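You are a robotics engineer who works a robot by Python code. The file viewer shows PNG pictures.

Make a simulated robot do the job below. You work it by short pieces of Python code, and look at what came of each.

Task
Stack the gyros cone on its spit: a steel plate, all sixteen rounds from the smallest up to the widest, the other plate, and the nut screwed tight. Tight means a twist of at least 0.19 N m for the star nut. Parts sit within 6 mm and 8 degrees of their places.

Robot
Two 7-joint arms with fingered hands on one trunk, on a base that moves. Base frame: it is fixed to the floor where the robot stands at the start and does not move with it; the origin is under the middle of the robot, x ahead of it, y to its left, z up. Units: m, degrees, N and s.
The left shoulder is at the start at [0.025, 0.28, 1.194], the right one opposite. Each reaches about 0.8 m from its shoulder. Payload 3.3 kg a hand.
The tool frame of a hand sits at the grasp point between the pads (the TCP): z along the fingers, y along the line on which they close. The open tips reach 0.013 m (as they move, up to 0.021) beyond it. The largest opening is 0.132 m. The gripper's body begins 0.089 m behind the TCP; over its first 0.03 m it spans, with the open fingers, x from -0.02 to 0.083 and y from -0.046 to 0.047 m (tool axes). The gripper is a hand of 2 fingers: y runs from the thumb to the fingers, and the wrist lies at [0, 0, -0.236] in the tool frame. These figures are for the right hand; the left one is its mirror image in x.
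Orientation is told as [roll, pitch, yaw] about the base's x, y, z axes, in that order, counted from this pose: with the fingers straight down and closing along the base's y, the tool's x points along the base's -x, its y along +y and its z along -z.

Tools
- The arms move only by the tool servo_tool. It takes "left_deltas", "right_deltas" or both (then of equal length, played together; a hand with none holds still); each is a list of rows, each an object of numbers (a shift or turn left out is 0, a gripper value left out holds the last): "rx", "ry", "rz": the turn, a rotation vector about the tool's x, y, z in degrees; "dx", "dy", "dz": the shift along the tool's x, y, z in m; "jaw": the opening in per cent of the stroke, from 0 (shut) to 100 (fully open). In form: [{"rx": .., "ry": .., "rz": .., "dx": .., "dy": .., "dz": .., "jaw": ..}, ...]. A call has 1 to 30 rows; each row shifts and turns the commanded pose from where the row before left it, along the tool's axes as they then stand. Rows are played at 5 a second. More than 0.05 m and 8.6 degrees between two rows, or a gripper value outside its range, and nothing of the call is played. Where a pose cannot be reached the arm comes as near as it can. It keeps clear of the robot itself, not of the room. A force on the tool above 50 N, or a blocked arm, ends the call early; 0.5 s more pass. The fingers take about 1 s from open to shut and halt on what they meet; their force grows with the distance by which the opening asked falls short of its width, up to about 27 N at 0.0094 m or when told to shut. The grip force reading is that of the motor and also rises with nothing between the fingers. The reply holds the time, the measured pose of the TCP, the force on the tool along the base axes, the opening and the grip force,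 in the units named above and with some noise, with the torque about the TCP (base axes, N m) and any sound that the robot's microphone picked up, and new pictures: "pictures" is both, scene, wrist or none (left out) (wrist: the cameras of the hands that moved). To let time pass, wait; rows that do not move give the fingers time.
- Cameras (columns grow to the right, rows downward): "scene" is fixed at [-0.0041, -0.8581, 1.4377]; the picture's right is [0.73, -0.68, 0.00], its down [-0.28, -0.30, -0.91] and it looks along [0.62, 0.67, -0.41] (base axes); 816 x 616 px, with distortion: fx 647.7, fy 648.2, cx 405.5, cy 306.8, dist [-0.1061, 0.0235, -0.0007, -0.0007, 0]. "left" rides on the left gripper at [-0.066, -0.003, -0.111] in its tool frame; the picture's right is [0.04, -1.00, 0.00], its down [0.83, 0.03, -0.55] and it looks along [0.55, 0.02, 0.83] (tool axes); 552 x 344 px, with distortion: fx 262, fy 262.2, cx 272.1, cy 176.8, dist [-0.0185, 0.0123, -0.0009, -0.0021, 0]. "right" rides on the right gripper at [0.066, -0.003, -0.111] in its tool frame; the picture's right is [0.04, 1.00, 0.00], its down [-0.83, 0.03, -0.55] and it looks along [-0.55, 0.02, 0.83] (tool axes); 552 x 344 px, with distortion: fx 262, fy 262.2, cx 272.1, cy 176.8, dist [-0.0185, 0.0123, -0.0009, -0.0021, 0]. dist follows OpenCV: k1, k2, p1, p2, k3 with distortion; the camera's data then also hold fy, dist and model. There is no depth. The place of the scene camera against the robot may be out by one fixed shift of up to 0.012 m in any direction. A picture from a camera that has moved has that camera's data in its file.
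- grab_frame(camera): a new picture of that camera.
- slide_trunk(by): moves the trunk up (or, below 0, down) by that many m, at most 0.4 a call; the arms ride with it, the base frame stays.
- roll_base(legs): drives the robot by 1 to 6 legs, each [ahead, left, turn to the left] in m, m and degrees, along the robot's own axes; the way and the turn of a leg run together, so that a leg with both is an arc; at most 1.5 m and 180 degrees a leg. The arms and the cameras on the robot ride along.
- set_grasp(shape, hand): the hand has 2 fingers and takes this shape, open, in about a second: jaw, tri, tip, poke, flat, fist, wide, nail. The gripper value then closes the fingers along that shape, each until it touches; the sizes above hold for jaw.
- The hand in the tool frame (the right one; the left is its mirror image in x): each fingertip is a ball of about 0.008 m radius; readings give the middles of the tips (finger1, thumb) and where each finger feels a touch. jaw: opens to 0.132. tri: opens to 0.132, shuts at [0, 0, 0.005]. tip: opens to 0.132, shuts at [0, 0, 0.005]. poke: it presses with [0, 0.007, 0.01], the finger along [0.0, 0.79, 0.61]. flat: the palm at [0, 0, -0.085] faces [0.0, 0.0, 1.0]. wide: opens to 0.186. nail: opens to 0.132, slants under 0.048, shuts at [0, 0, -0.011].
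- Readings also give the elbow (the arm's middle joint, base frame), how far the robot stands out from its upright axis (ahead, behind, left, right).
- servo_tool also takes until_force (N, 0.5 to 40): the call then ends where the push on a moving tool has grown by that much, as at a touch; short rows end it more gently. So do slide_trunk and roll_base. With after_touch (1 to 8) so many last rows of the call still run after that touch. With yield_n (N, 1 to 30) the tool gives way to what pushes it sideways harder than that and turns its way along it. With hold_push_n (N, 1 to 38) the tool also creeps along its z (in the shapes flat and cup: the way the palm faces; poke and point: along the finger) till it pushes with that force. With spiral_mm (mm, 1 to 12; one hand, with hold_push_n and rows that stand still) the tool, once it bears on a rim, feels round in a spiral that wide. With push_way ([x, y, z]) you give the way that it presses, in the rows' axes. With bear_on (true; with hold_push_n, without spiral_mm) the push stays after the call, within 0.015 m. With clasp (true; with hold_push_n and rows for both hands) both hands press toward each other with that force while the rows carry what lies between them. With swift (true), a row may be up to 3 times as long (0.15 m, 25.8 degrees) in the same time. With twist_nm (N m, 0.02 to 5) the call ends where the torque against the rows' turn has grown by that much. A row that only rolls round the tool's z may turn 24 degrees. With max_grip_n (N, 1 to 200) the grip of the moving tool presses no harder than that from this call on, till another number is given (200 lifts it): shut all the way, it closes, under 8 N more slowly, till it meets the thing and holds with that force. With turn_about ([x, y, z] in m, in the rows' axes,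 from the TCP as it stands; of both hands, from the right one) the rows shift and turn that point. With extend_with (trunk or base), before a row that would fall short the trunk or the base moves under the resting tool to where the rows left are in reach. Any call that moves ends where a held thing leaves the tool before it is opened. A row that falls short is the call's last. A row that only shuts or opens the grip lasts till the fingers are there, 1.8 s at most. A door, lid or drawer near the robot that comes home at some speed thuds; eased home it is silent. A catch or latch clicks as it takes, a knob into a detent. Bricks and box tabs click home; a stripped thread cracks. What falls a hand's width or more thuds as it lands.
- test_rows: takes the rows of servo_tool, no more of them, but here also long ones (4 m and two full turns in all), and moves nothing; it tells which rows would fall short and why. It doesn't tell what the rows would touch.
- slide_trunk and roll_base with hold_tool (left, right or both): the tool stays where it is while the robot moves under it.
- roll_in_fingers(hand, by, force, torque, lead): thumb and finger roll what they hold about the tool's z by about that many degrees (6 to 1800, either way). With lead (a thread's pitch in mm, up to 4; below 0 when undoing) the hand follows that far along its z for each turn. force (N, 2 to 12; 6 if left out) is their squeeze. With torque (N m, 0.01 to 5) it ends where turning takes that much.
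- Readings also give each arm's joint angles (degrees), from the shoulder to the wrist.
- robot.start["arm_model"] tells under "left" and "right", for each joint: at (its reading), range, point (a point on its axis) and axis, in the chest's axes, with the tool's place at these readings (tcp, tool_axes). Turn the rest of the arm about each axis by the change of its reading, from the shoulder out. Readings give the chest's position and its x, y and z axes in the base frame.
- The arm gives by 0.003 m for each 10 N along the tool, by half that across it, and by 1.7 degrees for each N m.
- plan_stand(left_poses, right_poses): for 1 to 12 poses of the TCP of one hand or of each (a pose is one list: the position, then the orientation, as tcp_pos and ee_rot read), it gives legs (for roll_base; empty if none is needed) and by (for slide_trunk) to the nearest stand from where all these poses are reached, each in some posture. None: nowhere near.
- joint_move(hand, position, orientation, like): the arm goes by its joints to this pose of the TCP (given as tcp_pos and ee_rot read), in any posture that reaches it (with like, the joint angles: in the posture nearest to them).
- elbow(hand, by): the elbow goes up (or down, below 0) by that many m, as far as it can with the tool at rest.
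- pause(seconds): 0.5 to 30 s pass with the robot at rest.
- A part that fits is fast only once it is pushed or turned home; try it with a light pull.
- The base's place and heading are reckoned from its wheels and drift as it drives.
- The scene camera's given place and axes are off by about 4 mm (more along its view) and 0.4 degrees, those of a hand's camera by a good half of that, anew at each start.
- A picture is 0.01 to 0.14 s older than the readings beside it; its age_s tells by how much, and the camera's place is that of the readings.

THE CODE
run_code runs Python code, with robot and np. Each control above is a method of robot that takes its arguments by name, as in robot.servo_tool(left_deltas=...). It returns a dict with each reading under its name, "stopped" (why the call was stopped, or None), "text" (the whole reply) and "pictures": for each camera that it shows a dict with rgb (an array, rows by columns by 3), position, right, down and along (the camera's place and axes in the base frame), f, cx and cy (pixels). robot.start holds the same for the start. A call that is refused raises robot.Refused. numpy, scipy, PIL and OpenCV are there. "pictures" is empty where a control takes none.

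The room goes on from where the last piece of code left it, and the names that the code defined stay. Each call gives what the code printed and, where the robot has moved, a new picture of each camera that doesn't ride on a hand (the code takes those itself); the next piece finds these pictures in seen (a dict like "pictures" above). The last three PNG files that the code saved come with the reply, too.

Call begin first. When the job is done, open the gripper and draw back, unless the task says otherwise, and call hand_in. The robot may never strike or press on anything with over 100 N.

Request:
begin()

```text
The code runs in /workdir/runs/start0.
time: 0.0
left_tcp_pos: [0.2784, 0.0572, 1.2441]
left_ee_rot: [0.1, 0.0, 0.0]
left_ft_force: [0.3, -0.4, -0.2]
left_ft_torque: [0.02, -0.02, -0.02]
left_gripper_width: 0.132
left_grip_force: 0.1
left_shape: jaw
left_fingertips: [[-0.0004, 0.0741, 0.0044], [0.0001, -0.0758, 0.0045]]
left_joint angles: [168.5, -9.5, -120.9, 76.9, -75.7, 83.4, -106.2]
left_elbow: [0.1023, 0.2073, 1.4687]
right_tcp_pos: [0.3556, -0.2026, 1.1764]
right_ee_rot: [0.1, -0.1, 0.0]
right_ft_force: [-0.5, 0.3, 0.5]
right_ft_torque: [0.0, -0.04, -0.03]
right_gripper_width: 0.1319
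right_grip_force: 0.1
right_shape: jaw
right_fingertips: [[0.0001, 0.0737, 0.0055], [0.0003, -0.0747, 0.0038]]
right_joint angles: [153.0, 14.5, -121.2, 89.8, -83.7, 58.2, 61.3]
right_elbow: [0.174, -0.3309, 1.4424]
trunk travel left (down, up): [-0.476, 0.285]
robot x, y, heading: [-0.0015, -0.0029, -0.3]
stands out: [0.404, 0.28, 0.339, 0.401]
chest position: [0.0093, -0.0001, 1.1948]
chest axes: [[0.9996, 0.0, -0.0285], [0.0, 1.0, 0.0008], [0.0285, -0.0008, 0.9996]]
at 0 s; pictures: scene
```

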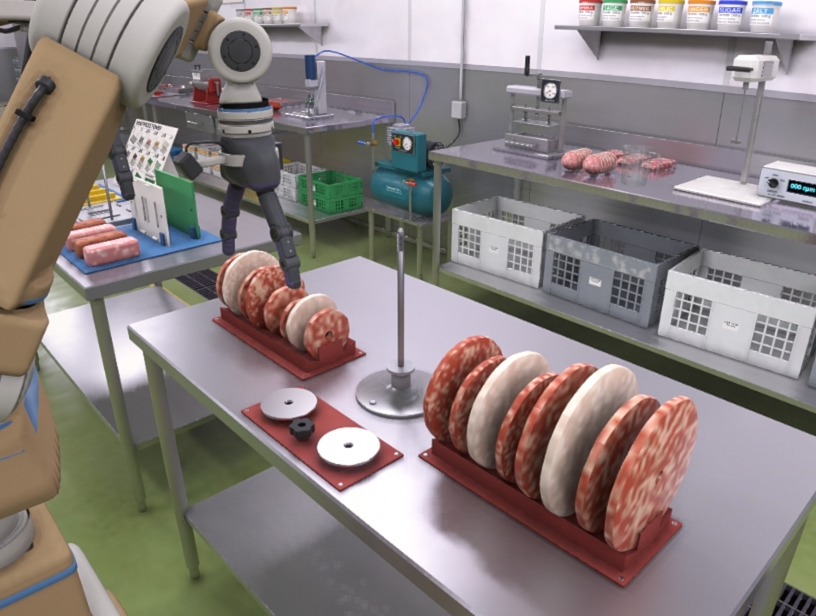

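```python
import numpy as np, cv2, json
from PIL import Image
print(robot.start.keys())
for k,v in robot.start.items():
    if k!='pictures': print(k, v)
for c,p in robot.start['pictures'].items():
    print(c,{k:(v if k!='rgb' else v.shape) for k,v in p.items()})
r=robot.grab_frame(camera='left'); print(r['text'])
pl=r['pictures']['left']; print({k:(v if k!='rgb' else v.shape) for k,v in pl.items()})
r=robot.grab_frame(camera='right')
pr=r['pictures']['right']
Image.fromarray(pl['rgb']).resize((1104,688),Image.LANCZOS).save('l.png')
Image.fromarray(pr['rgb']).resize((1104,688),Image.LANCZOS).save('r.png')
ps=robot.start['pictures']['scene']
Image.fromarray(ps['rgb'][200:616,180:760]).resize((1450,1040),Image.LANCZOS).save('s.png')
```

```text
dict_keys(['stopped', 'text', 'time', 'left_tcp_pos', 'left_ee_rot', 'left_ft_force', 'left_ft_torque', 'left_gripper_width', 'left_grip_force', 'left_shape', 'left_fingertips', 'left_joint angles', 'left_elbow', 'right_tcp_pos', 'right_ee_rot', 'right_ft_force', 'right_ft_torque', 'right_gripper_width', 'right_grip_force', 'right_shape', 'right_fingertips', 'right_joint angles', 'right_elbow', 'trunk travel left (down, up)', 'robot x, y, heading', 'stands out', 'chest position', 'chest axes', 'pictures', 'arm_model'])
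stopped None
text time: 0.0
left_tcp_pos: [0.2784, 0.0572, 1.2441]
left_ee_rot: [0.1, 0.0, 0.0]
left_ft_force: [0.3, -0.4, -0.2]
left_ft_torque: [0.02, -0.02, -0.02]
left_gripper_width: 0.132
left_grip_force: 0.1
left_shape: jaw
left_fingertips: [[-0.0004, 0.0741, 0.0044], [0.0001, -0.0758, 0.0045]]
left_joint angles: [168.5, -9.5, -120.9, 76.9, -75.7, 83.4, -106.2]
left_elbow: [0.1023, 0.2073, 1.4687]
right_tcp_pos: [0.3556, -0.2026, 1.1764]
right_ee_rot: [0.1, -0.1, 0.0]
right_ft_force: [-0.5, 0.3, 0.5]
right_ft_torque: [0.0, -0.04, -0.03]
right_gripper_width: 0.1319
right_grip_force: 0.1
right_shape: jaw
right_fingertips: [[0.0001, 0.0737, 0.0055], [0.0003, -0.0747, 0.0038]]
right_joint angles: [153.0, 14.5, -121.2, 89.8, -83.7, 58.2, 61.3]
right_elbow: [0.174, -0.3309, 1.4424]
trunk travel left (down, up): [-0.476, 0.285]
robot x, y, heading: [-0.0015, -0.0029, -0.3]
stands out: [0.404, 0.28, 0.339, 0.401]
chest position: [0.0093, -0.0001, 1.1948]
chest axes: [[0.9996, 0.0, -0.0285], [0.0, 1.0, 0.0008], [0.0285, -0.0008, 0.9996]]
time 0.0
left_tcp_pos [0.2784, 0.0572, 1.2441]
left_ee_rot [0.1, 0.0, 0.0]
left_ft_force [0.3, -0.4, -0.2]
left_ft_torque [0.02, -0.02, -0.02]
left_gripper_width 0.132
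left_grip_force 0.1
left_shape jaw
left_fingertips [[-0.0004, 0.0741, 0.0044], [0.0001, -0.0758, 0.0045]]
left_joint angles [168.5, -9.5, -120.9, 76.9, -75.7, 83.4, -106.2]
left_elbow [0.1023, 0.2073, 1.4687]
right_tcp_pos [0.3556, -0.2026, 1.1764]
right_ee_rot [0.1, -0.1, 0.0]
right_ft_force [-0.5, 0.3, 0.5]
right_ft_torque [0.0, -0.04, -0.03]
right_gripper_width 0.1319
right_grip_force 0.1
right_shape jaw
right_fingertips [[0.0001, 0.0737, 0.0055], [0.0003, -0.0747, 0.0038]]
right_joint angles [153.0, 14.5, -121.2, 89.8, -83.7, 58.2, 61.3]
right_elbow [0.174, -0.3309, 1.4424]
trunk travel left (down, up) [-0.476, 0.285]
robot x, y, heading [-0.0015, -0.0029, -0.3]
stands out [0.404, 0.28, 0.339, 0.401]
chest position [0.0093, -0.0001, 1.1948]
chest axes [[0.9996, 0.0, -0.0285], [0.0, 1.0, 0.0008], [0.0285, -0.0008, 0.9996]]
arm_model {'left': {'at': [168.5, -9.46, -120.88, 76.88, -75.67, 83.37, -106.2], 'range': [[-66.0, 170.0], [-23.0, 147.0], [-147.0, 147.0], [2.0, 144.0], [-84.0, 84.0], [-115.0, 115.0], [-172.0, 172.0]], 'point': [[0.0167, 0.2151, 0.0007], [0.0167, 0.2812, 0.0007], [0.0336, 0.2669, 0.0852], [0.0866, 0.2095, 0.2756], [0.1893, 0.0398, 0.3012], [0.257, 0.0594, 0.2951], [0.2587, 0.0594, 0.2401]], 'axis': [[0.0, -1.0, 0.0008], [-0.9805, 0.0002, 0.1967], [-0.194, 0.1637, -0.9673], [0.8581, 0.5061, -0.0865], [-0.081, -0.0328, -0.9962], [-0.2789, 0.9603, -0.0089], [-0.0301, 0.0005, 0.9995]], 'slides': [False, False, False, False, False, False, False], 'tcp': [0.2642, 0.0593, 0.0588], 'tool_axes': [[-0.9995, -0.0001, -0.0301], [0.0, 1.0, -0.0005], [0.0301, -0.0005, -0.9995]]}, 'right': {'at': [153.03, 14.52, -121.19, 89.82, -83.72, 58.24, 61.33], 'range': [[-66.0, 170.0], [-23.0, 147.0], [-147.0, 147.0], [2.0, 144.0], [-84.0, 84.0], [-115.0, 115.0], [-172.0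, 172.0]], 'point': [[0.0167, -0.2132, 0.0011], [0.0167, -0.2793, 0.0011], [0.0548, -0.3011, 0.0766], [0.1596, -0.3286, 0.2515], [0.2829, -0.172, 0.2681], [0.3369, -0.2009, 0.2325], [0.3386, -0.2009, 0.1775]], 'axis': [[0.0, -1.0, 0.0008], [0.8925, -0.0004, -0.4511], [0.4367, -0.25, 0.8642], [-0.7049, 0.5018, 0.5013], [0.4349, -0.2526, 0.8643], [0.4799, 0.8772, 0.015], [0.0312, 0.0, -0.9995]], 'slides': [False, False, False, False, False, False, False], 'tcp': [0.3442, -0.2009, -0.0038], 'tool_axes': [[-0.9995, 0.0003, -0.0312], [0.0003, 1.0, 0.0], [0.0312, 0.0, -0.9995]]}}
scene {'position': array([-0.0041, -0.8581,  1.4377]), 'right': array([ 0.7331, -0.6802,  0.    ]), 'down': array([-0.2786, -0.3003, -0.9122]), 'along': array([ 0.6205,  0.6687, -0.4097]), 'f': 647.7, 'cx': 405.5, 'cy': 306.8, 'fy': 648.2, 'dist': array([-0.1061,  0.0235, -0.0007, -0.0007,  0.    ]), 'model': 'radial', 'age_s': 0.072, 'rgb': (616, 816, 3)}
right {'position': array([ 0.29  , -0.2057,  1.288 ]), 'right': array([-0.0394,  0.9992,  0.0016]), 'down': array([0.8324, 0.0318, 0.5532]), 'along': array([ 0.5527,  0.0232, -0.833 ]), 'f': 262.0, 'cx': 272.1, 'cy': 176.8, 'fy': 262.2, 'dist': array([-0.0185,  0.0123, -0.0009, -0.0021,  0.    ]), 'model': 'radial', 'age_s': 0.032, 'rgb': (344, 552, 3)}
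left {'position': array([0.3438, 0.0544, 1.3533]), 'right': array([-0.0411, -0.9992, -0.0013]), 'down': array([-0.8321,  0.0334,  0.5536]), 'along': array([-0.5531,  0.0238, -0.8328]), 'f': 262.0, 'cx': 272.1, 'cy': 176.8, 'fy': 262.2, 'dist': array([-0.0185,  0.0123, -0.0009, -0.0021,  0.    ]), 'model': 'radial', 'age_s': 0.027, 'rgb': (344, 552, 3)}
taken
{'position': array([0.3438, 0.0544, 1.3533]), 'right': array([-0.0411, -0.9992, -0.0013]), 'down': array([-0.8321,  0.0334,  0.5536]), 'along': array([-0.5531,  0.0238, -0.8328]), 'f': 262.0, 'cx': 272.1, 'cy': 176.8, 'fy': 262.2, 'dist': array([-0.0185,  0.0123, -0.0009, -0.0021,  0.    ]), 'model': 'radial', 'age_s': 0.027, 'rgb': (344, 552, 3)}
at 0 s; pictures: l.png, r.png, s.png
```

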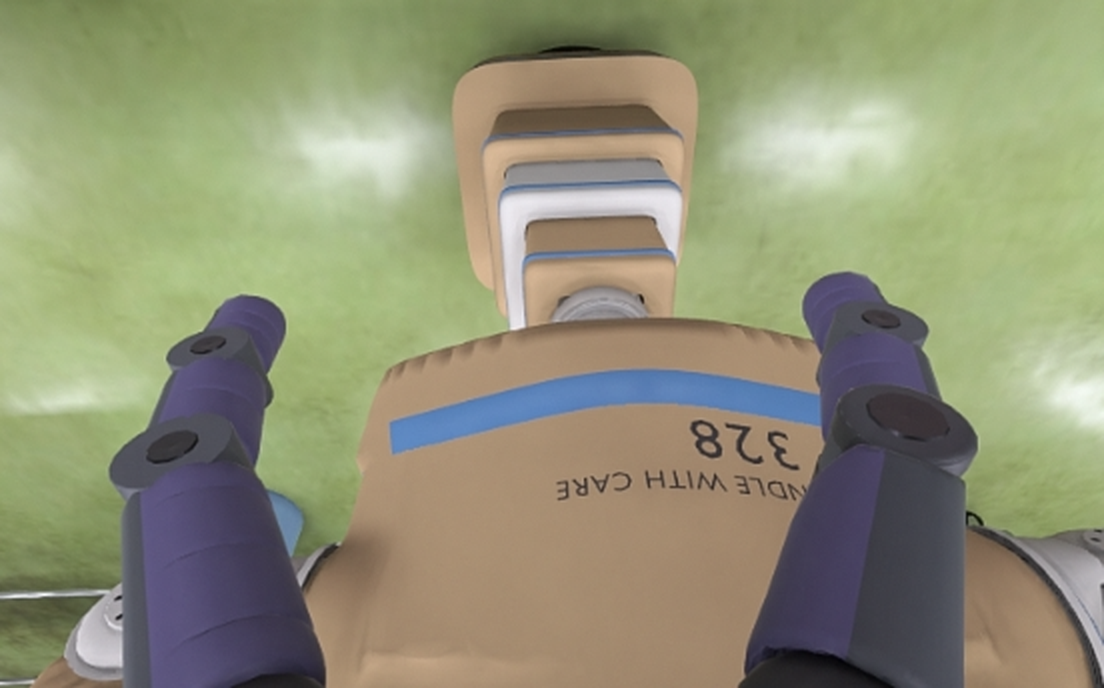

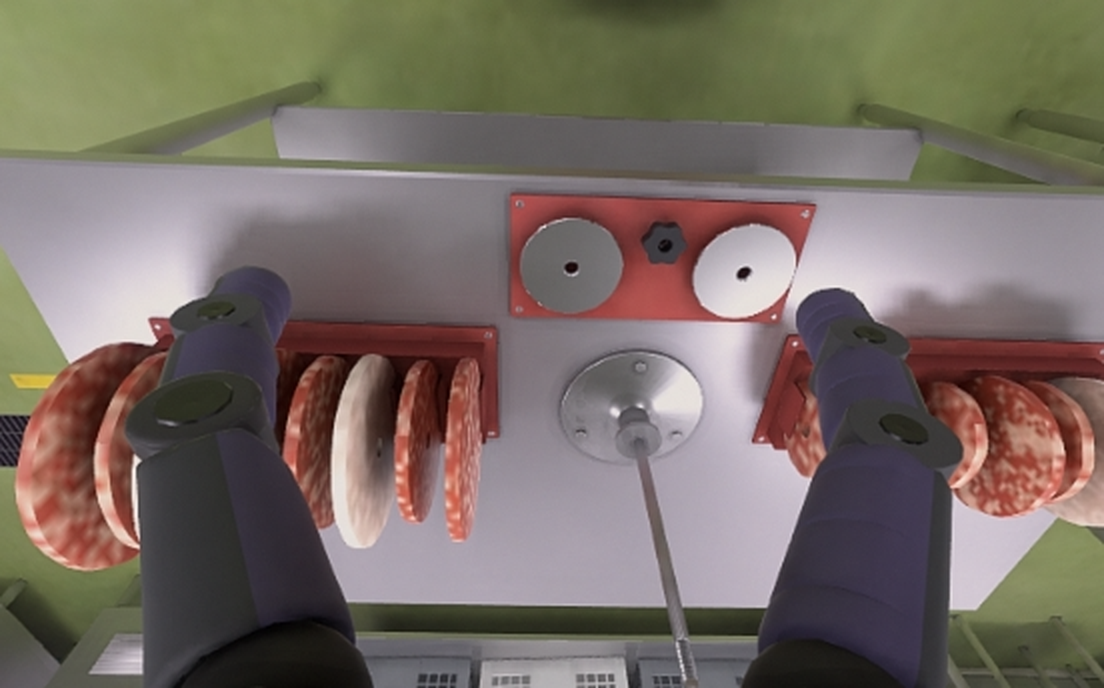

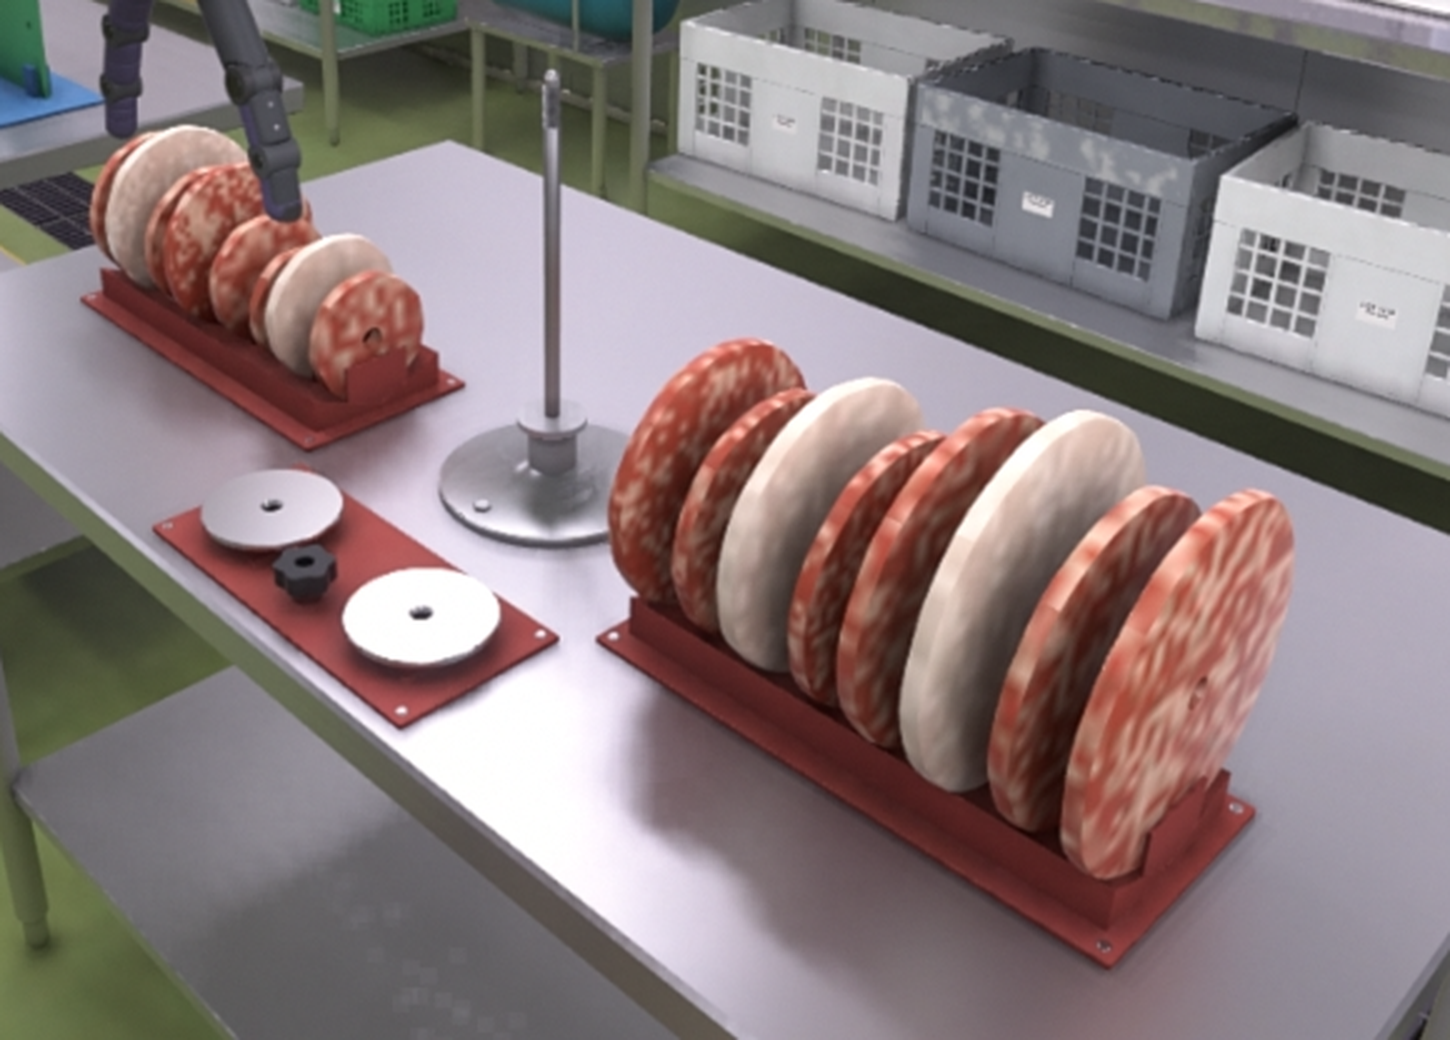

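```python
from scipy.spatial.transform import Rotation as Rot
from scipy.optimize import least_squares
np.set_printoptions(precision=4,suppress=True,linewidth=160)
def Kof(p): return np.array([[p['f'],0,p['cx']],[0,p['fy'],p['cy']],[0,0,1.]])
def Rc(p): return np.array([p['right'],p['down'],p['along']])
def ray(p,u,v):
    x=cv2.undistortPoints(np.array([[[u,v]]],float),Kof(p),np.array(p['dist'],float))[0,0]
    d=Rc(p).T@np.array([x[0],x[1],1.]); return np.array(p['position'],float),d/np.linalg.norm(d)
def proj(p,X):
    X=np.atleast_2d(np.array(X,float)); c=(X-p['position'])@Rc(p).T
    x=c[:,0]/c[:,2]; y=c[:,1]/c[:,2]; k1,k2,p1,p2,k3=p['dist']; r2=x*x+y*y
    s=1+k1*r2+k2*r2*r2+k3*r2**3
    xd=x*s+2*p1*x*y+p2*(r2+2*x*x); yd=y*s+p1*(r2+2*y*y)+2*p2*x*y
    return np.c_[xd*p['f']+p['cx'],yd*p['fy']+p['cy']]
def tri(obs):
    A=np.zeros((3,3));b=np.zeros(3);rs=[]
    for p,u,v in obs:
        o,d=ray(p,u,v);M=np.eye(3)-np.outer(d,d);A+=M;b+=M@o;rs.append((o,d))
    X=np.linalg.solve(A,b)
    return X,[round(float(np.linalg.norm(np.cross(X-o,d))),4) for o,d in rs]
def onz(p,u,v,z):
    o,d=ray(p,u,v);return o+d*(z-o[2])/d[2]
def onplane(p,u,v,n,P):
    o,d=ray(p,u,v);n=np.array(n,float);return o+d*(np.dot(P-o,n))/np.dot(d,n)
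def crop(p,x0,y0,x1,y1,s,name,grid=None,pts=None):
    im=cv2.resize(p['rgb'][y0:y1,x0:x1],None,fx=s,fy=s,interpolation=cv2.INTER_CUBIC).copy()
    if grid:
        for x in range((x0//grid+1)*grid,x1,grid):
            X=int((x-x0+.5)*s); cv2.line(im,(X,0),(X,8),(255,255,0),1); cv2.putText(im,str(x),(X-12,20),0,0.4,(255,255,0),1)
        for y in range((y0//grid+1)*grid,y1,grid):
            Y=int((y-y0+.5)*s); cv2.line(im,(0,Y),(8,Y),(255,255,0),1); cv2.putText(im,str(y),(10,Y+4),0,0.4,(255,255,0),1)
    if pts is not None:
        for q in pts:
            if np.all(np.abs(q)<5000): cv2.circle(im,(int(round((q[0]-x0+.5)*s-.5)),int(round((q[1]-y0+.5)*s-.5))),1,(0,255,255),-1)
    if name: Image.fromarray(im).save(name)
    return im
def S(u,v): return (ps,180+u/2.5-.3,200+v/2.5-.3)
def Rr(u,v): return (pr,u/2-.25,v/2-.25)
for n,a,b in [('plateR',(421,611),(571,267)),('plateL',(272,505),(744,272)),('nut',(304,561),(665,245)),('tray',(401,709),(520,204)),('tray2',(540,633),(520,310)),('tray3',(167,526),(806,213)),('rackR',(613,636),(489,334)),('rackL',(309,439),(795,343)),('rackL2',(453,381),(762,438)),('basescrew',(481,505),(640,367)),('collar',(552,415),(640,440))]:
    print(n,tri([S(*a),Rr(*b)]))
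```

```text
plateR (array([ 0.5043, -0.1716,  0.8142]), [0.0029, 0.0029])
plateL (array([ 0.5036, -0.0002,  0.8138]), [0.0037, 0.0037])
nut (array([ 0.4741, -0.0856,  0.8234]), [0.0027, 0.0027])
tray (array([ 0.4485, -0.2227,  0.7975]), [0.0021, 0.0021])
tray2 (array([ 0.5637, -0.2211,  0.7945]), [0.0016, 0.0016])
tray3 (array([0.447 , 0.0518, 0.7965]), [0.0032, 0.0032])
rackR (array([ 0.5961, -0.255 ,  0.7938]), [0.0021, 0.0021])
rackL (array([0.5963, 0.0889, 0.7931]), [0.0033, 0.0033])
rackL2 (array([0.7478, 0.0954, 0.786 ]), [0.0039, 0.0039])
basescrew (array([ 0.6306, -0.0828,  0.7983]), [0.0018, 0.0018])
collar (array([ 0.7031, -0.0794,  0.843 ]), [0.0029, 0.0029])
at 0 s; pictures: none, as the robot has not moved
```

```python
R0=np.diag([-1.,1,-1])
def e2R(e): return Rot.from_euler('xyz',e,degrees=True).as_matrix()@R0
def R2e(R): return Rot.from_matrix(R@R0).as_euler('xyz',degrees=True)
ST={'r':robot.start}
def upd(r):
    if 'left_tcp_pos' in r or 'right_tcp_pos' in r:
        d=dict(ST['r']); d.update(r); ST['r']=d
    return r
def pose(h):
    r=ST['r']; return np.array(r[h+'_tcp_pos'],float),e2R(r[h+'_ee_rot'])
def brief(h,r=None):
    r=r or ST['r']
    print(h,'t',r['time'],'p',r[h+'_tcp_pos'],'e',r[h+'_ee_rot'],'F',r[h+'_ft_force'],'T',r[h+'_ft_torque'],'w',r[h+'_gripper_width'],'g',r[h+'_grip_force'],'q',r[h+'_joint angles'],'stop',r.get('stopped'))
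KNOWN=set(robot.start.keys())
def extra(r):
    for l in r['text'].split('\n'):
        if l.split(':')[0] not in KNOWN: print('   |',l)
def mkrows(p0,Ra,p1,Rb,step=0.03,astep=6.,nmin=1,ease=False):
    rv=Rot.from_matrix(Ra.T@Rb).as_rotvec(); dp=np.array(p1,float)-p0
    k=1.5 if ease else 1
    n=int(max(nmin,np.ceil(k*np.linalg.norm(dp)/step),np.ceil(k*np.degrees(np.linalg.norm(rv))/astep)))
    s=np.linspace(0,1,n+1)
    if ease: s=3*s**2-2*s**3
    rows=[]
    for i in range(n):
        Rk=Ra@Rot.from_rotvec(rv*s[i]).as_matrix(); d=Rk.T@(dp*(s[i+1]-s[i])); a=np.degrees(rv*(s[i+1]-s[i]))
        rows.append(dict(dx=float(d[0]),dy=float(d[1]),dz=float(d[2]),rx=float(a[0]),ry=float(a[1]),rz=float(a[2])))
    return rows
def servo(h,rows,**kw):
    r=None
    for i in range(0,len(rows),30):
        r=upd(robot.servo_tool(**{h+'_deltas':rows[i:i+30]},**kw))
        if r['stopped']: print('STOPPED',r['stopped']); break
    return r
def move(h,p=None,R=None,step=0.03,astep=6.,jaw=None,nmin=1,ease=False,quiet=False,**kw):
    p0,Ra=pose(h)
    if p is None: p=p0
    if R is None: R=Ra
    R=np.array(R,float)
    if R.shape==(3,): R=e2R(R)
    rows=mkrows(p0,Ra,p,R,step,astep,nmin,ease)
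    if jaw is not None: rows[0]['jaw']=jaw
    r=servo(h,rows,**kw)
    if not quiet: brief(h); extra(r)
    return r
def test(h,wps):
    p0,Ra=pose(h); rows=[]
    for p,R in wps:
        R=np.array(R,float)
        if R.shape==(3,): R=e2R(R)
        rows+=mkrows(p0,Ra,p,R,1,170); p0,Ra=np.array(p,float),R
    r=robot.test_rows(**{h+'_deltas':rows}); print(r['text']); return r
def grab(c): return robot.grab_frame(camera=c)['pictures'][c]
def save(p,name,s=2): Image.fromarray(cv2.resize(p['rgb'],None,fx=s,fy=s,interpolation=cv2.INTER_CUBIC)).save(name)
n=np.array(ps['along'])*[1,1,0]
print('tip',onplane(*S(551,70),n,np.array([.703,-.08,0])), 'thr',onplane(*S(551,127),n,np.array([.703,-.08,0])))
crop(ps,370,215,430,275,12,'a.png',10)
crop(ps,200,235,380,385,6,'b.png',20)
crop(ps,410,320,710,590,4,'c.png',20)
test('left',[([0.40,0.25,1.22],[0,0,90]),([0.45,0.25,1.22],[0,0,180])])
test('left',[([0.40,0.25,1.22],[0,0,-90]),([0.45,0.25,1.22],[0,0,180])])
```

```text
tip [ 0.7043 -0.0812  1.1119] thr [ 0.7042 -0.0811  1.0712]
left hand would fall short: row 1, 2 (row 1: joint 3, 5 at its end (1 is at the shoulder); short by 0.029 m and 11.0 degrees; the last pose is in reach with the trunk moved by 0.1 m; with extend_with the robot looks for a place from which the rows are in reach)
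left fingertips at the last pose, as now bent (base frame): [[0.448, 0.177, 1.215], [0.448, 0.326, 1.215]]
left hand would fall short: row 1, 2 (row 1: joint 3, 7 at its end (1 is at the shoulder); short by 0.075 m and 29.0 degrees; the last pose is in reach with the trunk moved by 0.1 m; with extend_with the robot looks for a place from which the rows are in reach)
left fingertips at the last pose, as now bent (base frame): [[0.448, 0.177, 1.215], [0.448, 0.326, 1.215]]
at 0 s; pictures: scene, a.png, b.png, c.png
```

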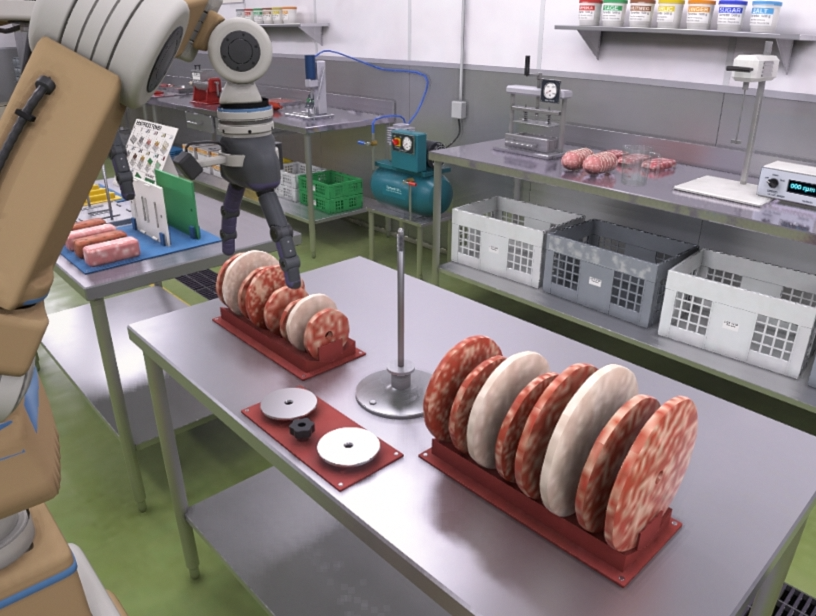

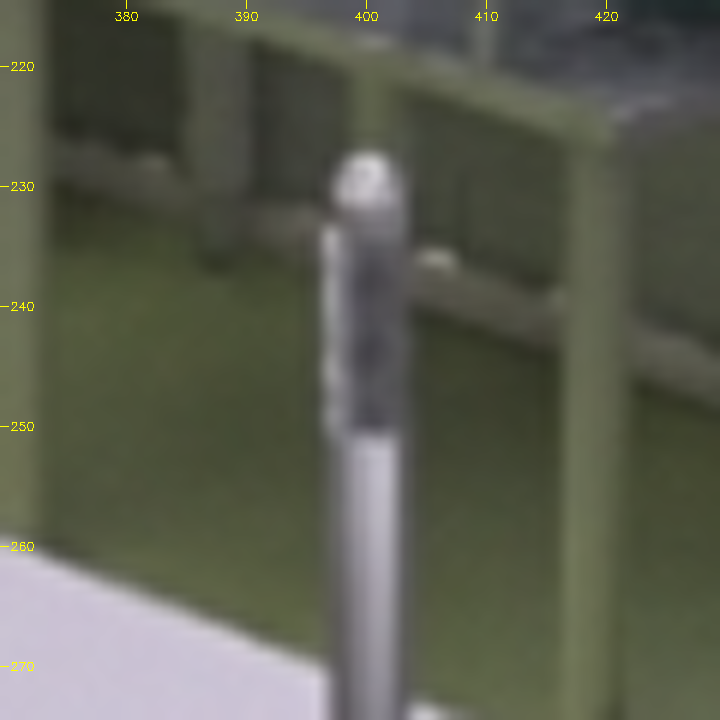

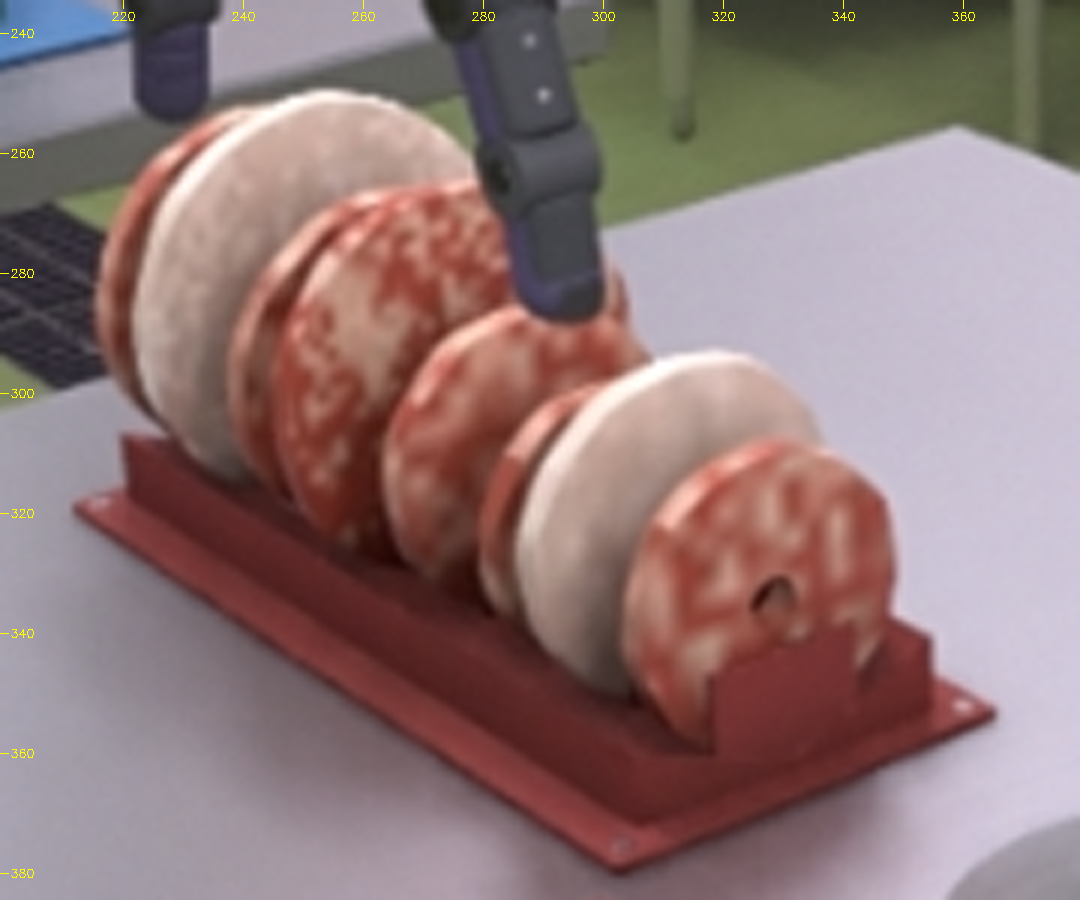

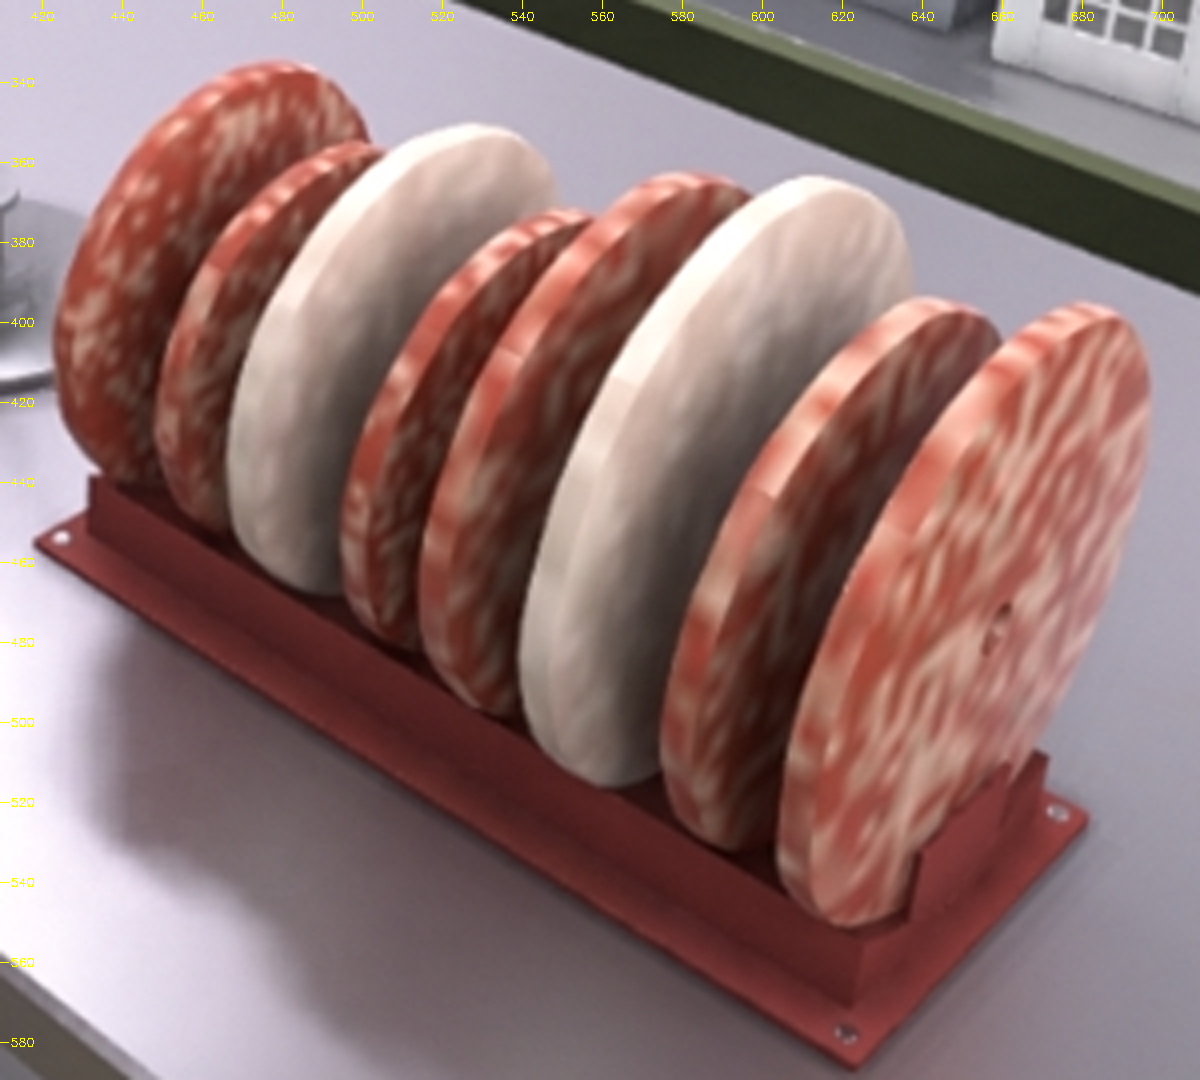

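```python
AM=robot.start['arm_model']
def chest(r=None):
    r=r or ST['r']; return np.array(r['chest position'],float),np.array(r['chest axes'],float).T
def fk(h,q,ch=None,full=False):
    m=AM[h]; R=np.eye(3); t=np.zeros(3); pts=[]; axs=[]
    for i in range(7):
        a=np.array(m['axis'][i]);a=a/np.linalg.norm(a);P=np.array(m['point'][i])
        pts.append(R@P+t); axs.append(R@a)
        Ri=Rot.from_rotvec(a*np.radians(q[i]-m['at'][i])).as_matrix()
        t=R@(P-Ri@P)+t; R=R@Ri
    p=R@np.array(m['tcp'])+t; Rt=R@np.array(m['tool_axes']).T
    cp,cR=ch or chest()
    p=cR@p+cp; Rt=cR@Rt
    if full: return p,Rt,np.array(pts)@cR.T+cp,np.array(axs)@cR.T
    return p,Rt
for h in ['left','right']:
    p,R,pts,axs=fk(h,ST['r'][h+'_joint angles'],full=True); print(h,p,R2e(R)); print(pts)
    p,R,pts,axs=fk(h,[0,0,0,0,0,0,0],full=True); print('zero',p,'\n',R);print(np.c_[pts,axs])
```

```text
left [0.2749 0.0592 1.2459] [ 0.0726 -0.0552  0.0403]
[[0.026  0.215  1.1952]
 [0.026  0.2811 1.1952]
 [0.0453 0.2667 1.2792]
 [0.1037 0.209  1.4679]
 [0.2071 0.0393 1.4903]
 [0.2746 0.0589 1.4823]
 [0.2747 0.059  1.4272]]
zero [0.0055 0.2809 0.3991] 
 [[-0.0001  0.9997 -0.0259]
 [ 1.     -0.     -0.0002]
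 [-0.0002 -0.0259 -0.9996]]
[[ 0.026   0.215   1.1952  0.     -1.     -0.    ]
 [ 0.026   0.2811  1.1951  0.9997  0.     -0.0258]
 [ 0.0238  0.2811  1.1078  0.0258  0.0001  0.9997]
 [ 0.0469  0.2811  0.9033  0.0001 -1.      0.0002]
 [ 0.0136  0.281   0.7061  0.9997  0.     -0.0258]
 [ 0.0117  0.281   0.6354  0.     -1.      0.0002]
 [ 0.0102  0.281   0.5804  0.0259  0.0002  0.9997]]
right [ 0.3535 -0.201   1.1809] [ 0.0271 -0.1725  0.0196]
[[ 0.026  -0.2133  1.1953]
 [ 0.026  -0.2794  1.1952]
 [ 0.0663 -0.3012  1.2696]
 [ 0.1761 -0.3288  1.4413]
 [ 0.2999 -0.1722  1.4545]
 [ 0.3529 -0.2011  1.4173]
 [ 0.353  -0.2011  1.3623]]
zero [ 0.0054 -0.2793  0.3992] 
 [[-0.0001  0.9997 -0.0257]
 [ 1.      0.     -0.    ]
 [-0.     -0.0257 -0.9997]]
[[ 0.026  -0.2133  1.1953  0.     -1.     -0.    ]
 [ 0.026  -0.2794  1.1953 -0.9997 -0.      0.0258]
 [ 0.0238 -0.2794  1.108  -0.0258  0.     -0.9997]
 [ 0.0468 -0.2794  0.9035  0.0001 -1.      0.    ]
 [ 0.0133 -0.2794  0.7064 -0.9997 -0.      0.0258]
 [ 0.0115 -0.2794  0.6355 -0.0001 -1.      0.0001]
 [ 0.0101 -0.2794  0.5805 -0.0257 -0.     -0.9997]]
at 0 s; pictures: none, as the robot has not moved
```

```python
LO=np.array([r[0] for r in AM['left']['range']]);HI=np.array([r[1] for r in AM['left']['range']])
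def ik(h,p,R,q0=None,ch=None,w=0.0005):
    q0=np.array(q0 if q0 is not None else [10,20,0,80,0,0,0],float); ch=ch or chest()
    def f(q,w):
        pp,RR=fk(h,q,ch); return np.r_[(pp-p)*10,Rot.from_matrix(RR@R.T).as_rotvec()*2,w*(q-q0)*np.array([1,1,1,1,1,1,.3])]
    s=least_squares(f,np.clip(q0,LO+3.1,HI-3.1),bounds=(LO+3,HI-3),args=(w,),x_scale=50)
    s=least_squares(f,s.x,bounds=(LO+3,HI-3),args=(w*0.02,),x_scale=50,max_nfev=8)
    e=f(s.x,0); return s.x.round(1),round(np.linalg.norm(e[:3])/10,4),round(np.degrees(np.linalg.norm(e[3:6])/2),1)
def TR(h,yaw,down,roll=0):
    # tool z heads 'yaw' (from +x, to the left), dips 'down'; roll 0: camera on top; roll about tool z
    z=np.array([np.cos(np.radians(down))*np.cos(np.radians(yaw)),np.cos(np.radians(down))*np.sin(np.radians(yaw)),-np.sin(np.radians(down))])
    lft=np.array([-np.sin(np.radians(yaw)),np.cos(np.radians(yaw)),0]); up=np.cross(z,lft)
    x=up if h=='right' else -up
    R=np.c_[x,np.cross(z,x),z]
    return R@Rot.from_euler('z',roll,degrees=True).as_matrix()
for h,p in [('left',[0.50,0.30,1.2]),('right',[0.50,-0.40,1.2])]:
    for d in [0,15,30]:
        R=TR(h,0,d); print(h,d,R2e(R),ik(h,np.array(p),R))
p,R=pose('left')
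pl=grab('left')
for uv in [(287,25),(287,28),(287,53),(287,81),(287,110)]:
    print(uv,[onz(pl,*uv,z)[0].round(3) for z in [0.05,0.2,0.3,0.45,0.6,0.75]])
```

```text
solution.py:74: UserWarning: Gimbal lock detected. Setting third angle to zero since it is not possible to uniquely determine all angles.
left 0 [  0. -90.   0.] (array([ 33.8, -20. ,   5.5, 141. ,  34.8, -79.7,  35.8]), np.float64(0.0035), np.float64(0.2))
left 15 [  0. -75.   0.] (array([  42.4,    3.7,   -0.6,  137.9,   11.4, -104. ,   81.4]), np.float64(0.0), np.float64(0.0))
left 30 [  0. -60.   0.] (array([  48.9,   -1. ,    4.4,  130.9,   -0. , -112. ,   85.5]), np.float64(0.0151), np.float64(6.3))
right 0 [180.  90.   0.] (array([ 33. ,  25.5,  34.6, 133.9, -81. , -47.3, 169. ]), np.float64(0.0025), np.float64(1.2))
right 15 [  0.  75. 180.] (array([  49.9,    0.3,   21.1,  131.5,   30.3, -109. ,   42.2]), np.float64(0.0), np.float64(0.0))
right 30 [  0.  60. 180.] (array([  55.2,   -3.2,   26.5,  125.5,   -0.1, -112. ,   63.5]), np.float64(0.0161), np.float64(6.5))
(287, 25) [np.float64(0.262), np.float64(0.272), np.float64(0.278), np.float64(0.287), np.float64(0.297), np.float64(0.306)]
(287, 28) [np.float64(0.251), np.float64(0.262), np.float64(0.269), np.float64(0.28), np.float64(0.29), np.float64(0.301)]
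(287, 53) [np.float64(0.151), np.float64(0.174), np.float64(0.188), np.float64(0.21), np.float64(0.233), np.float64(0.255)]
(287, 81) [np.float64(0.028), np.float64(0.064), np.float64(0.089), np.float64(0.125), np.float64(0.161), np.float64(0.198)]
(287, 110) [np.float64(-0.116), np.float64(-0.063), np.float64(-0.027), np.float64(0.025), np.float64(0.078), np.float64(0.131)]
at 0 s; pictures: none, as the robot has not moved
```

```python
import warnings; warnings.filterwarnings('ignore')
def jmove(h,p,R,q0=None):
    q,e1,e2=ik(h,np.array(p,float),R,q0); print('ik',q,e1,e2)
    r=upd(robot.joint_move(hand=h,position=[float(x) for x in p],orientation=[float(x) for x in R2e(R)],like=[float(x) for x in q])); brief(h); extra(r); return r
jmove('left',[0.52,0.30,1.17],TR('left',0,12),[30,10,0,130,0,-90,90])
jmove('right',[0.52,-0.42,1.17],TR('right',0,12),[30,10,0,130,0,-90,90])
V={}
V['l1']=grab('left');V['r1']=grab('right')
save(V['l1'],'l.png');save(V['r1'],'r.png')
print(ST['r']['text'])
```

```text
ik [ 33.9  -3.2   3.2 135.7  10.3 -90.1  75.2] 0.0 0.0
left t 3.7 p [0.5198, 0.2991, 1.1711] e [0.3, -77.9, -0.4] F [0.5, -0.1, -0.2] T [-0.02, -0.02, 0.0] w 0.132 g 0.0 q [130.0, 54.5, -113.2, 136.0, -61.1, -54.9, -108.7] stop None
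ik [  53.3  -11.3   35.   127.    34.4 -101.1   20.1] 0.0 0.0
right t 8.4 p [0.5212, -0.4191, 1.168] e [-0.3, 77.9, 179.8] F [0.1, -0.5, 0.0] T [0.02, 0.04, -0.02] w 0.132 g 0.0 q [-8.4, 132.2, -13.7, 127.7, 15.0, -35.3, -146.9] stop None
time: 8.4
left_tcp_pos: [0.5205, 0.2979, 1.1703]
left_ee_rot: [0.6, -77.9, -0.6]
left_ft_force: [0.0, 0.2, -0.3]
left_ft_torque: [0.01, 0.01, -0.04]
left_gripper_width: 0.132
left_grip_force: 0.0
left_shape: jaw
left_fingertips: [[-0.0004, 0.0741, 0.0044], [0.0001, -0.0758, 0.0045]]
left_joint angles: [129.3, 54.6, -112.5, 135.9, -61.4, -55.0, -108.8]
left_elbow: [0.182, 0.4989, 1.3018]
right_tcp_pos: [0.5212, -0.4191, 1.168]
right_ee_rot: [-0.3, 77.9, 179.8]
right_ft_force: [0.1, -0.5, 0.0]
right_ft_torque: [0.02, 0.04, -0.02]
right_gripper_width: 0.132
right_grip_force: 0.0
right_shape: jaw
right_fingertips: [[0.0001, 0.0737, 0.0055], [-0.0002, -0.0754, 0.0049]]
right_joint angles: [-8.4, 132.2, -13.7, 127.7, 15.0, -35.3, -146.9]
right_elbow: [0.0863, -0.499, 1.3768]
trunk travel left (down, up): [-0.476, 0.285]
robot x, y, heading: [-0.0015, -0.0029, -0.3]
stands out: [0.537, 0.28, 0.57, 0.574]
chest position: [0.0095, -0.0002, 1.1951]
chest axes: [[0.9996, 0.0, -0.0285], [0.0, 1.0, 0.0002], [0.0285, -0.0002, 0.9996]]
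at 8 s; pictures: scene, l.png, r.png
```

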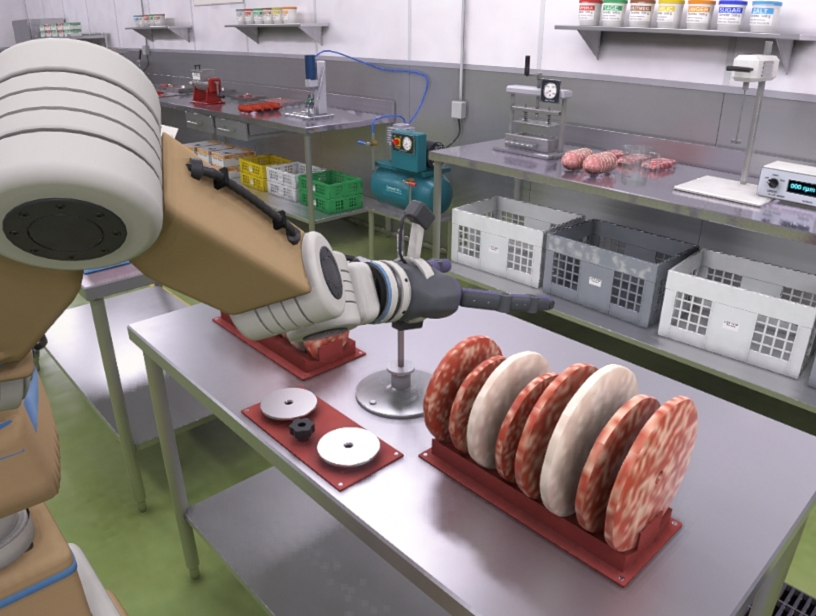

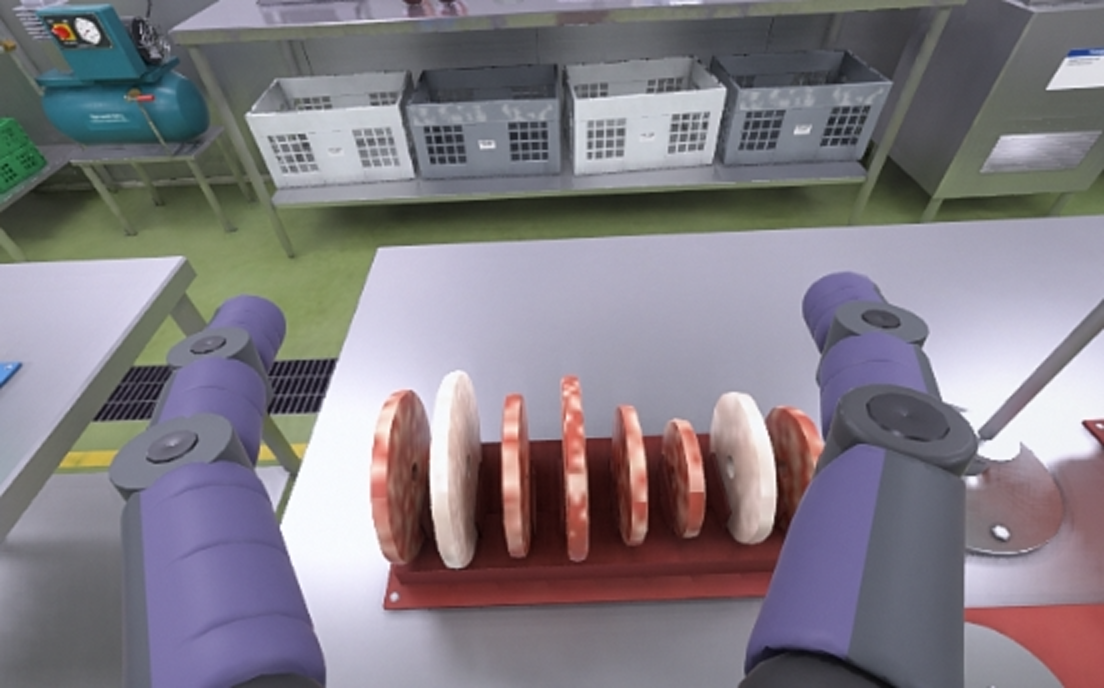

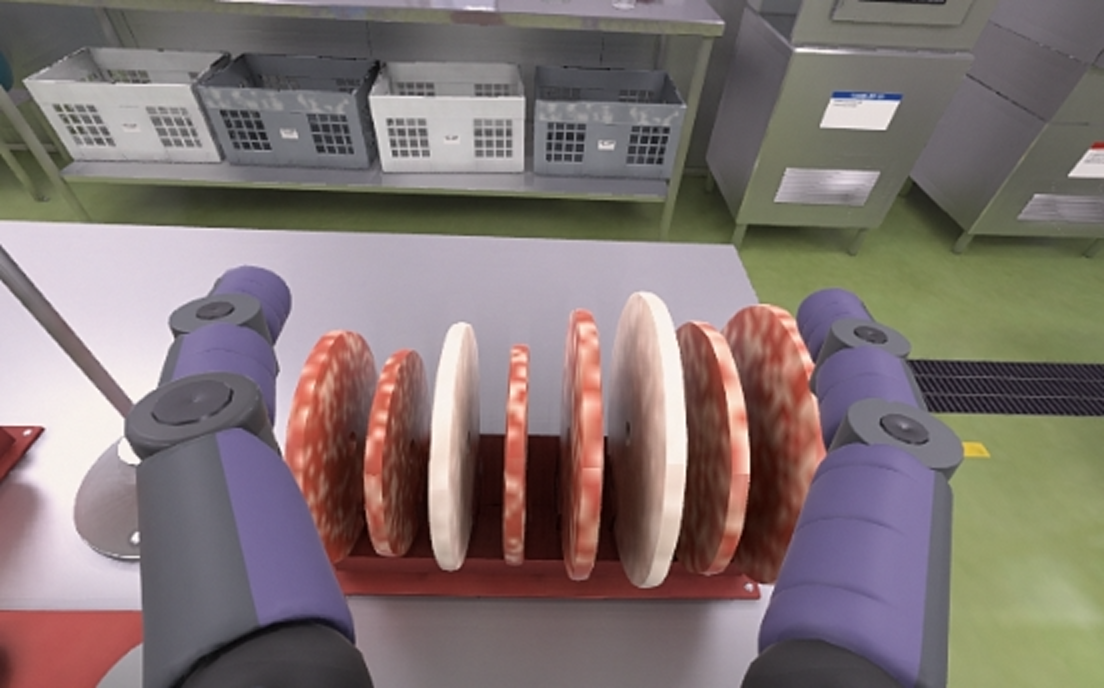

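```python
cp0,cR0=chest()
def margin(q): return np.minimum(q-LO,HI-q).round(0)
def keyposes():
    K=[]
    for y in [0.13,0.45]:
        K.append(('left','pick',[0.64,y,0.90],TR('left',0,40),90))
    for y in [-0.29,-0.62]:
        K.append(('right','pick',[0.62,y,0.95],TR('right',0,35),90))
        K.append(('right','lift',[0.55,y,1.15],TR('right',0,15),90))
    for z in [0.87,1.15]:
        K.append(('left','spit',[0.67,-0.07,z],TR('left',-20,0,90),0))
        K.append(('left','spit',[0.67,-0.07,z],TR('left',-20,0,-90),0))
    for z in [0.98,1.15]:
        K.append(('right','spit',[0.64,-0.11,z],TR('right',25,0,90),0))
        K.append(('right','spit',[0.64,-0.11,z],TR('right',25,0,-90),0))
    K.append(('right','nut',[0.703,-0.08,1.12],TR('right',0,90),0))
    K.append(('right','nutpick',[0.474,-0.085,0.82],TR('right',0,90),0))
    return K
for dx,dz in [(0,0),(0.06,-0.08)]:
    print(dx,dz); ch=(cp0+[dx,0,dz],cR0)
    for h,n,p,R,j in keyposes():
        best=None
        for j7 in [-150,-60,60,150]:
            o=ik(h,np.array(p),R,[20,20,0,80,0,-20,j7],ch)
            if best is None or o[1]+o[2]*.01<best[1]+best[2]*.01-1e-4: best=o
        print(h,n,p,best[0],float(best[1]),float(best[2]))
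```

```text
0 0
left pick [0.64, 0.13, 0.9] [  66.5   14.2  -69.1   70.7  -37.2  -57.3 -169. ] 0.0 0.0
left pick [0.64, 0.45, 0.9] [  81.2   53.2  -97.5   70.5  -24.4  -13.8 -169. ] 0.0 0.0
right pick [0.62, -0.29, 0.95] [  63.3   43.3  -61.8   94.   -40.9  -49.4 -169. ] 0.0 0.0
right lift [0.55, -0.29, 1.15] [  77.9   49.6  -49.9  125.9  -81.   -59.  -129.4] 0.0 0.0
right pick [0.62, -0.62, 0.95] [  90.8   59.4 -118.1   46.    -9.8   18.5 -169. ] 0.0 0.0
right lift [0.55, -0.62, 1.15] [  -4.2  101.6   -3.5   85.1   -5.6    6.8 -169. ] 0.0 0.0
left spit [0.67, -0.07, 0.87] [ 45.9 -20.  -45.8  22.1  19.6  10.2  26.1] 0.0286 5.9
left spit [0.67, -0.07, 0.87] [  46.   -20.   -46.1   22.    19.8   10.1 -153.6] 0.0286 5.9
left spit [0.67, -0.07, 1.15] [ 54.2 -20.  -35.8  63.8  19.  -31.    7.9] 0.0 0.0
left spit [0.67, -0.07, 1.15] [  55.1  -18.6  -38.3   63.8   19.3  -31.7 -169. ] 0.0 0.0
right spit [0.64, -0.11, 0.98] [  26.2    4.4  -16.9   82.   -11.3  -12.3 -166.5] 0.0 0.0
right spit [0.64, -0.11, 0.98] [ 25.2   0.3 -10.6  81.7 -15.8 -13.2   8.5] 0.0 0.0
right spit [0.64, -0.11, 1.15] [  42.     7.9  -16.9   98.1  -21.1  -39.3 -148.7] 0.0 0.0
right spit [0.64, -0.11, 1.15] [ 40.5   2.8 -10.9  97.9 -24.  -40.6  25.6] 0.0 0.0
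right nut [0.703, -0.08, 1.12] [ 99.3 -16.3   2.2  11.6  -0.  -86.4 106.4] 0.0679 22.7
right nutpick [0.474, -0.085, 0.82] [  70.3  -12.   -25.5   18.8  -81.   -70.3 -169. ] 0.0001 0.0
0.06 -0.08
left pick [0.64, 0.13, 0.9] [  80.4   15.6  -71.5   88.9  -81.   -57.3 -121.9] 0.0 0.0
left pick [0.64, 0.45, 0.9] [  70.7   66.1  -64.    93.4  -47.9  -24.9 -169. ] 0.0 0.0
right pick [0.62, -0.29, 0.95] [  71.    45.1  -51.4  111.8  -81.   -50.8 -135.8] 0.0 0.0
right lift [0.55, -0.29, 1.15] [ 137.4   50.9 -100.3  138.   -81.   -36.7  -94.1] 0.0 0.0
right pick [0.62, -0.62, 0.95] [ 65.1  15.1  59.5  73.1  14.7 -90.5  14.7] 0.0 0.0
right lift [0.55, -0.62, 1.15] [  39.9  106.2  -28.4   92.7  -23.7   10.5 -169. ] 0.0 0.0
left spit [0.67, -0.07, 0.87] [ 29.2 -20.  -36.8  58.1  21.1  -2.4   1.3] 0.0 0.0
left spit [0.67, -0.07, 0.87] [  32.7  -16.4  -46.9   56.9   27.3   -5.5 -169. ] 0.0 0.0
left spit [0.67, -0.07, 1.15] [ 56.5 -20.  -41.1  82.7  29.6 -51.    0.4] 0.0 0.0
left spit [0.67, -0.07, 1.15] [  60.3  -15.   -47.2   83.    27.6  -53.8 -169. ] 0.0 0.0
right spit [0.64, -0.11, 0.98] [  22.1    9.2  -19.1  108.8  -11.2  -32.7 -158.7] 0.0 0.0
right spit [0.64, -0.11, 0.98] [ 20.9   5.7 -15.2 108.7 -14.6 -33.1  18.6] 0.0 0.0
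right spit [0.64, -0.11, 1.15] [  52.    14.4  -17.9  113.9  -41.   -54.9 -119.8] 0.0 0.0
right spit [0.64, -0.11, 1.15] [ 50.    9.5 -12.7 113.7 -43.6 -56.2  55.5] 0.0 0.0
right nut [0.703, -0.08, 1.12] [108.4 -17.2   5.2  11.6  -0.  -99.4 107.9] 0.0545 18.4
right nutpick [0.474, -0.085, 0.82] [  79.   -19.5   11.6    5.   -81.  -107.7 -169. ] 0.0288 9.9
at 8 s; pictures: none, as the robot has not moved
```

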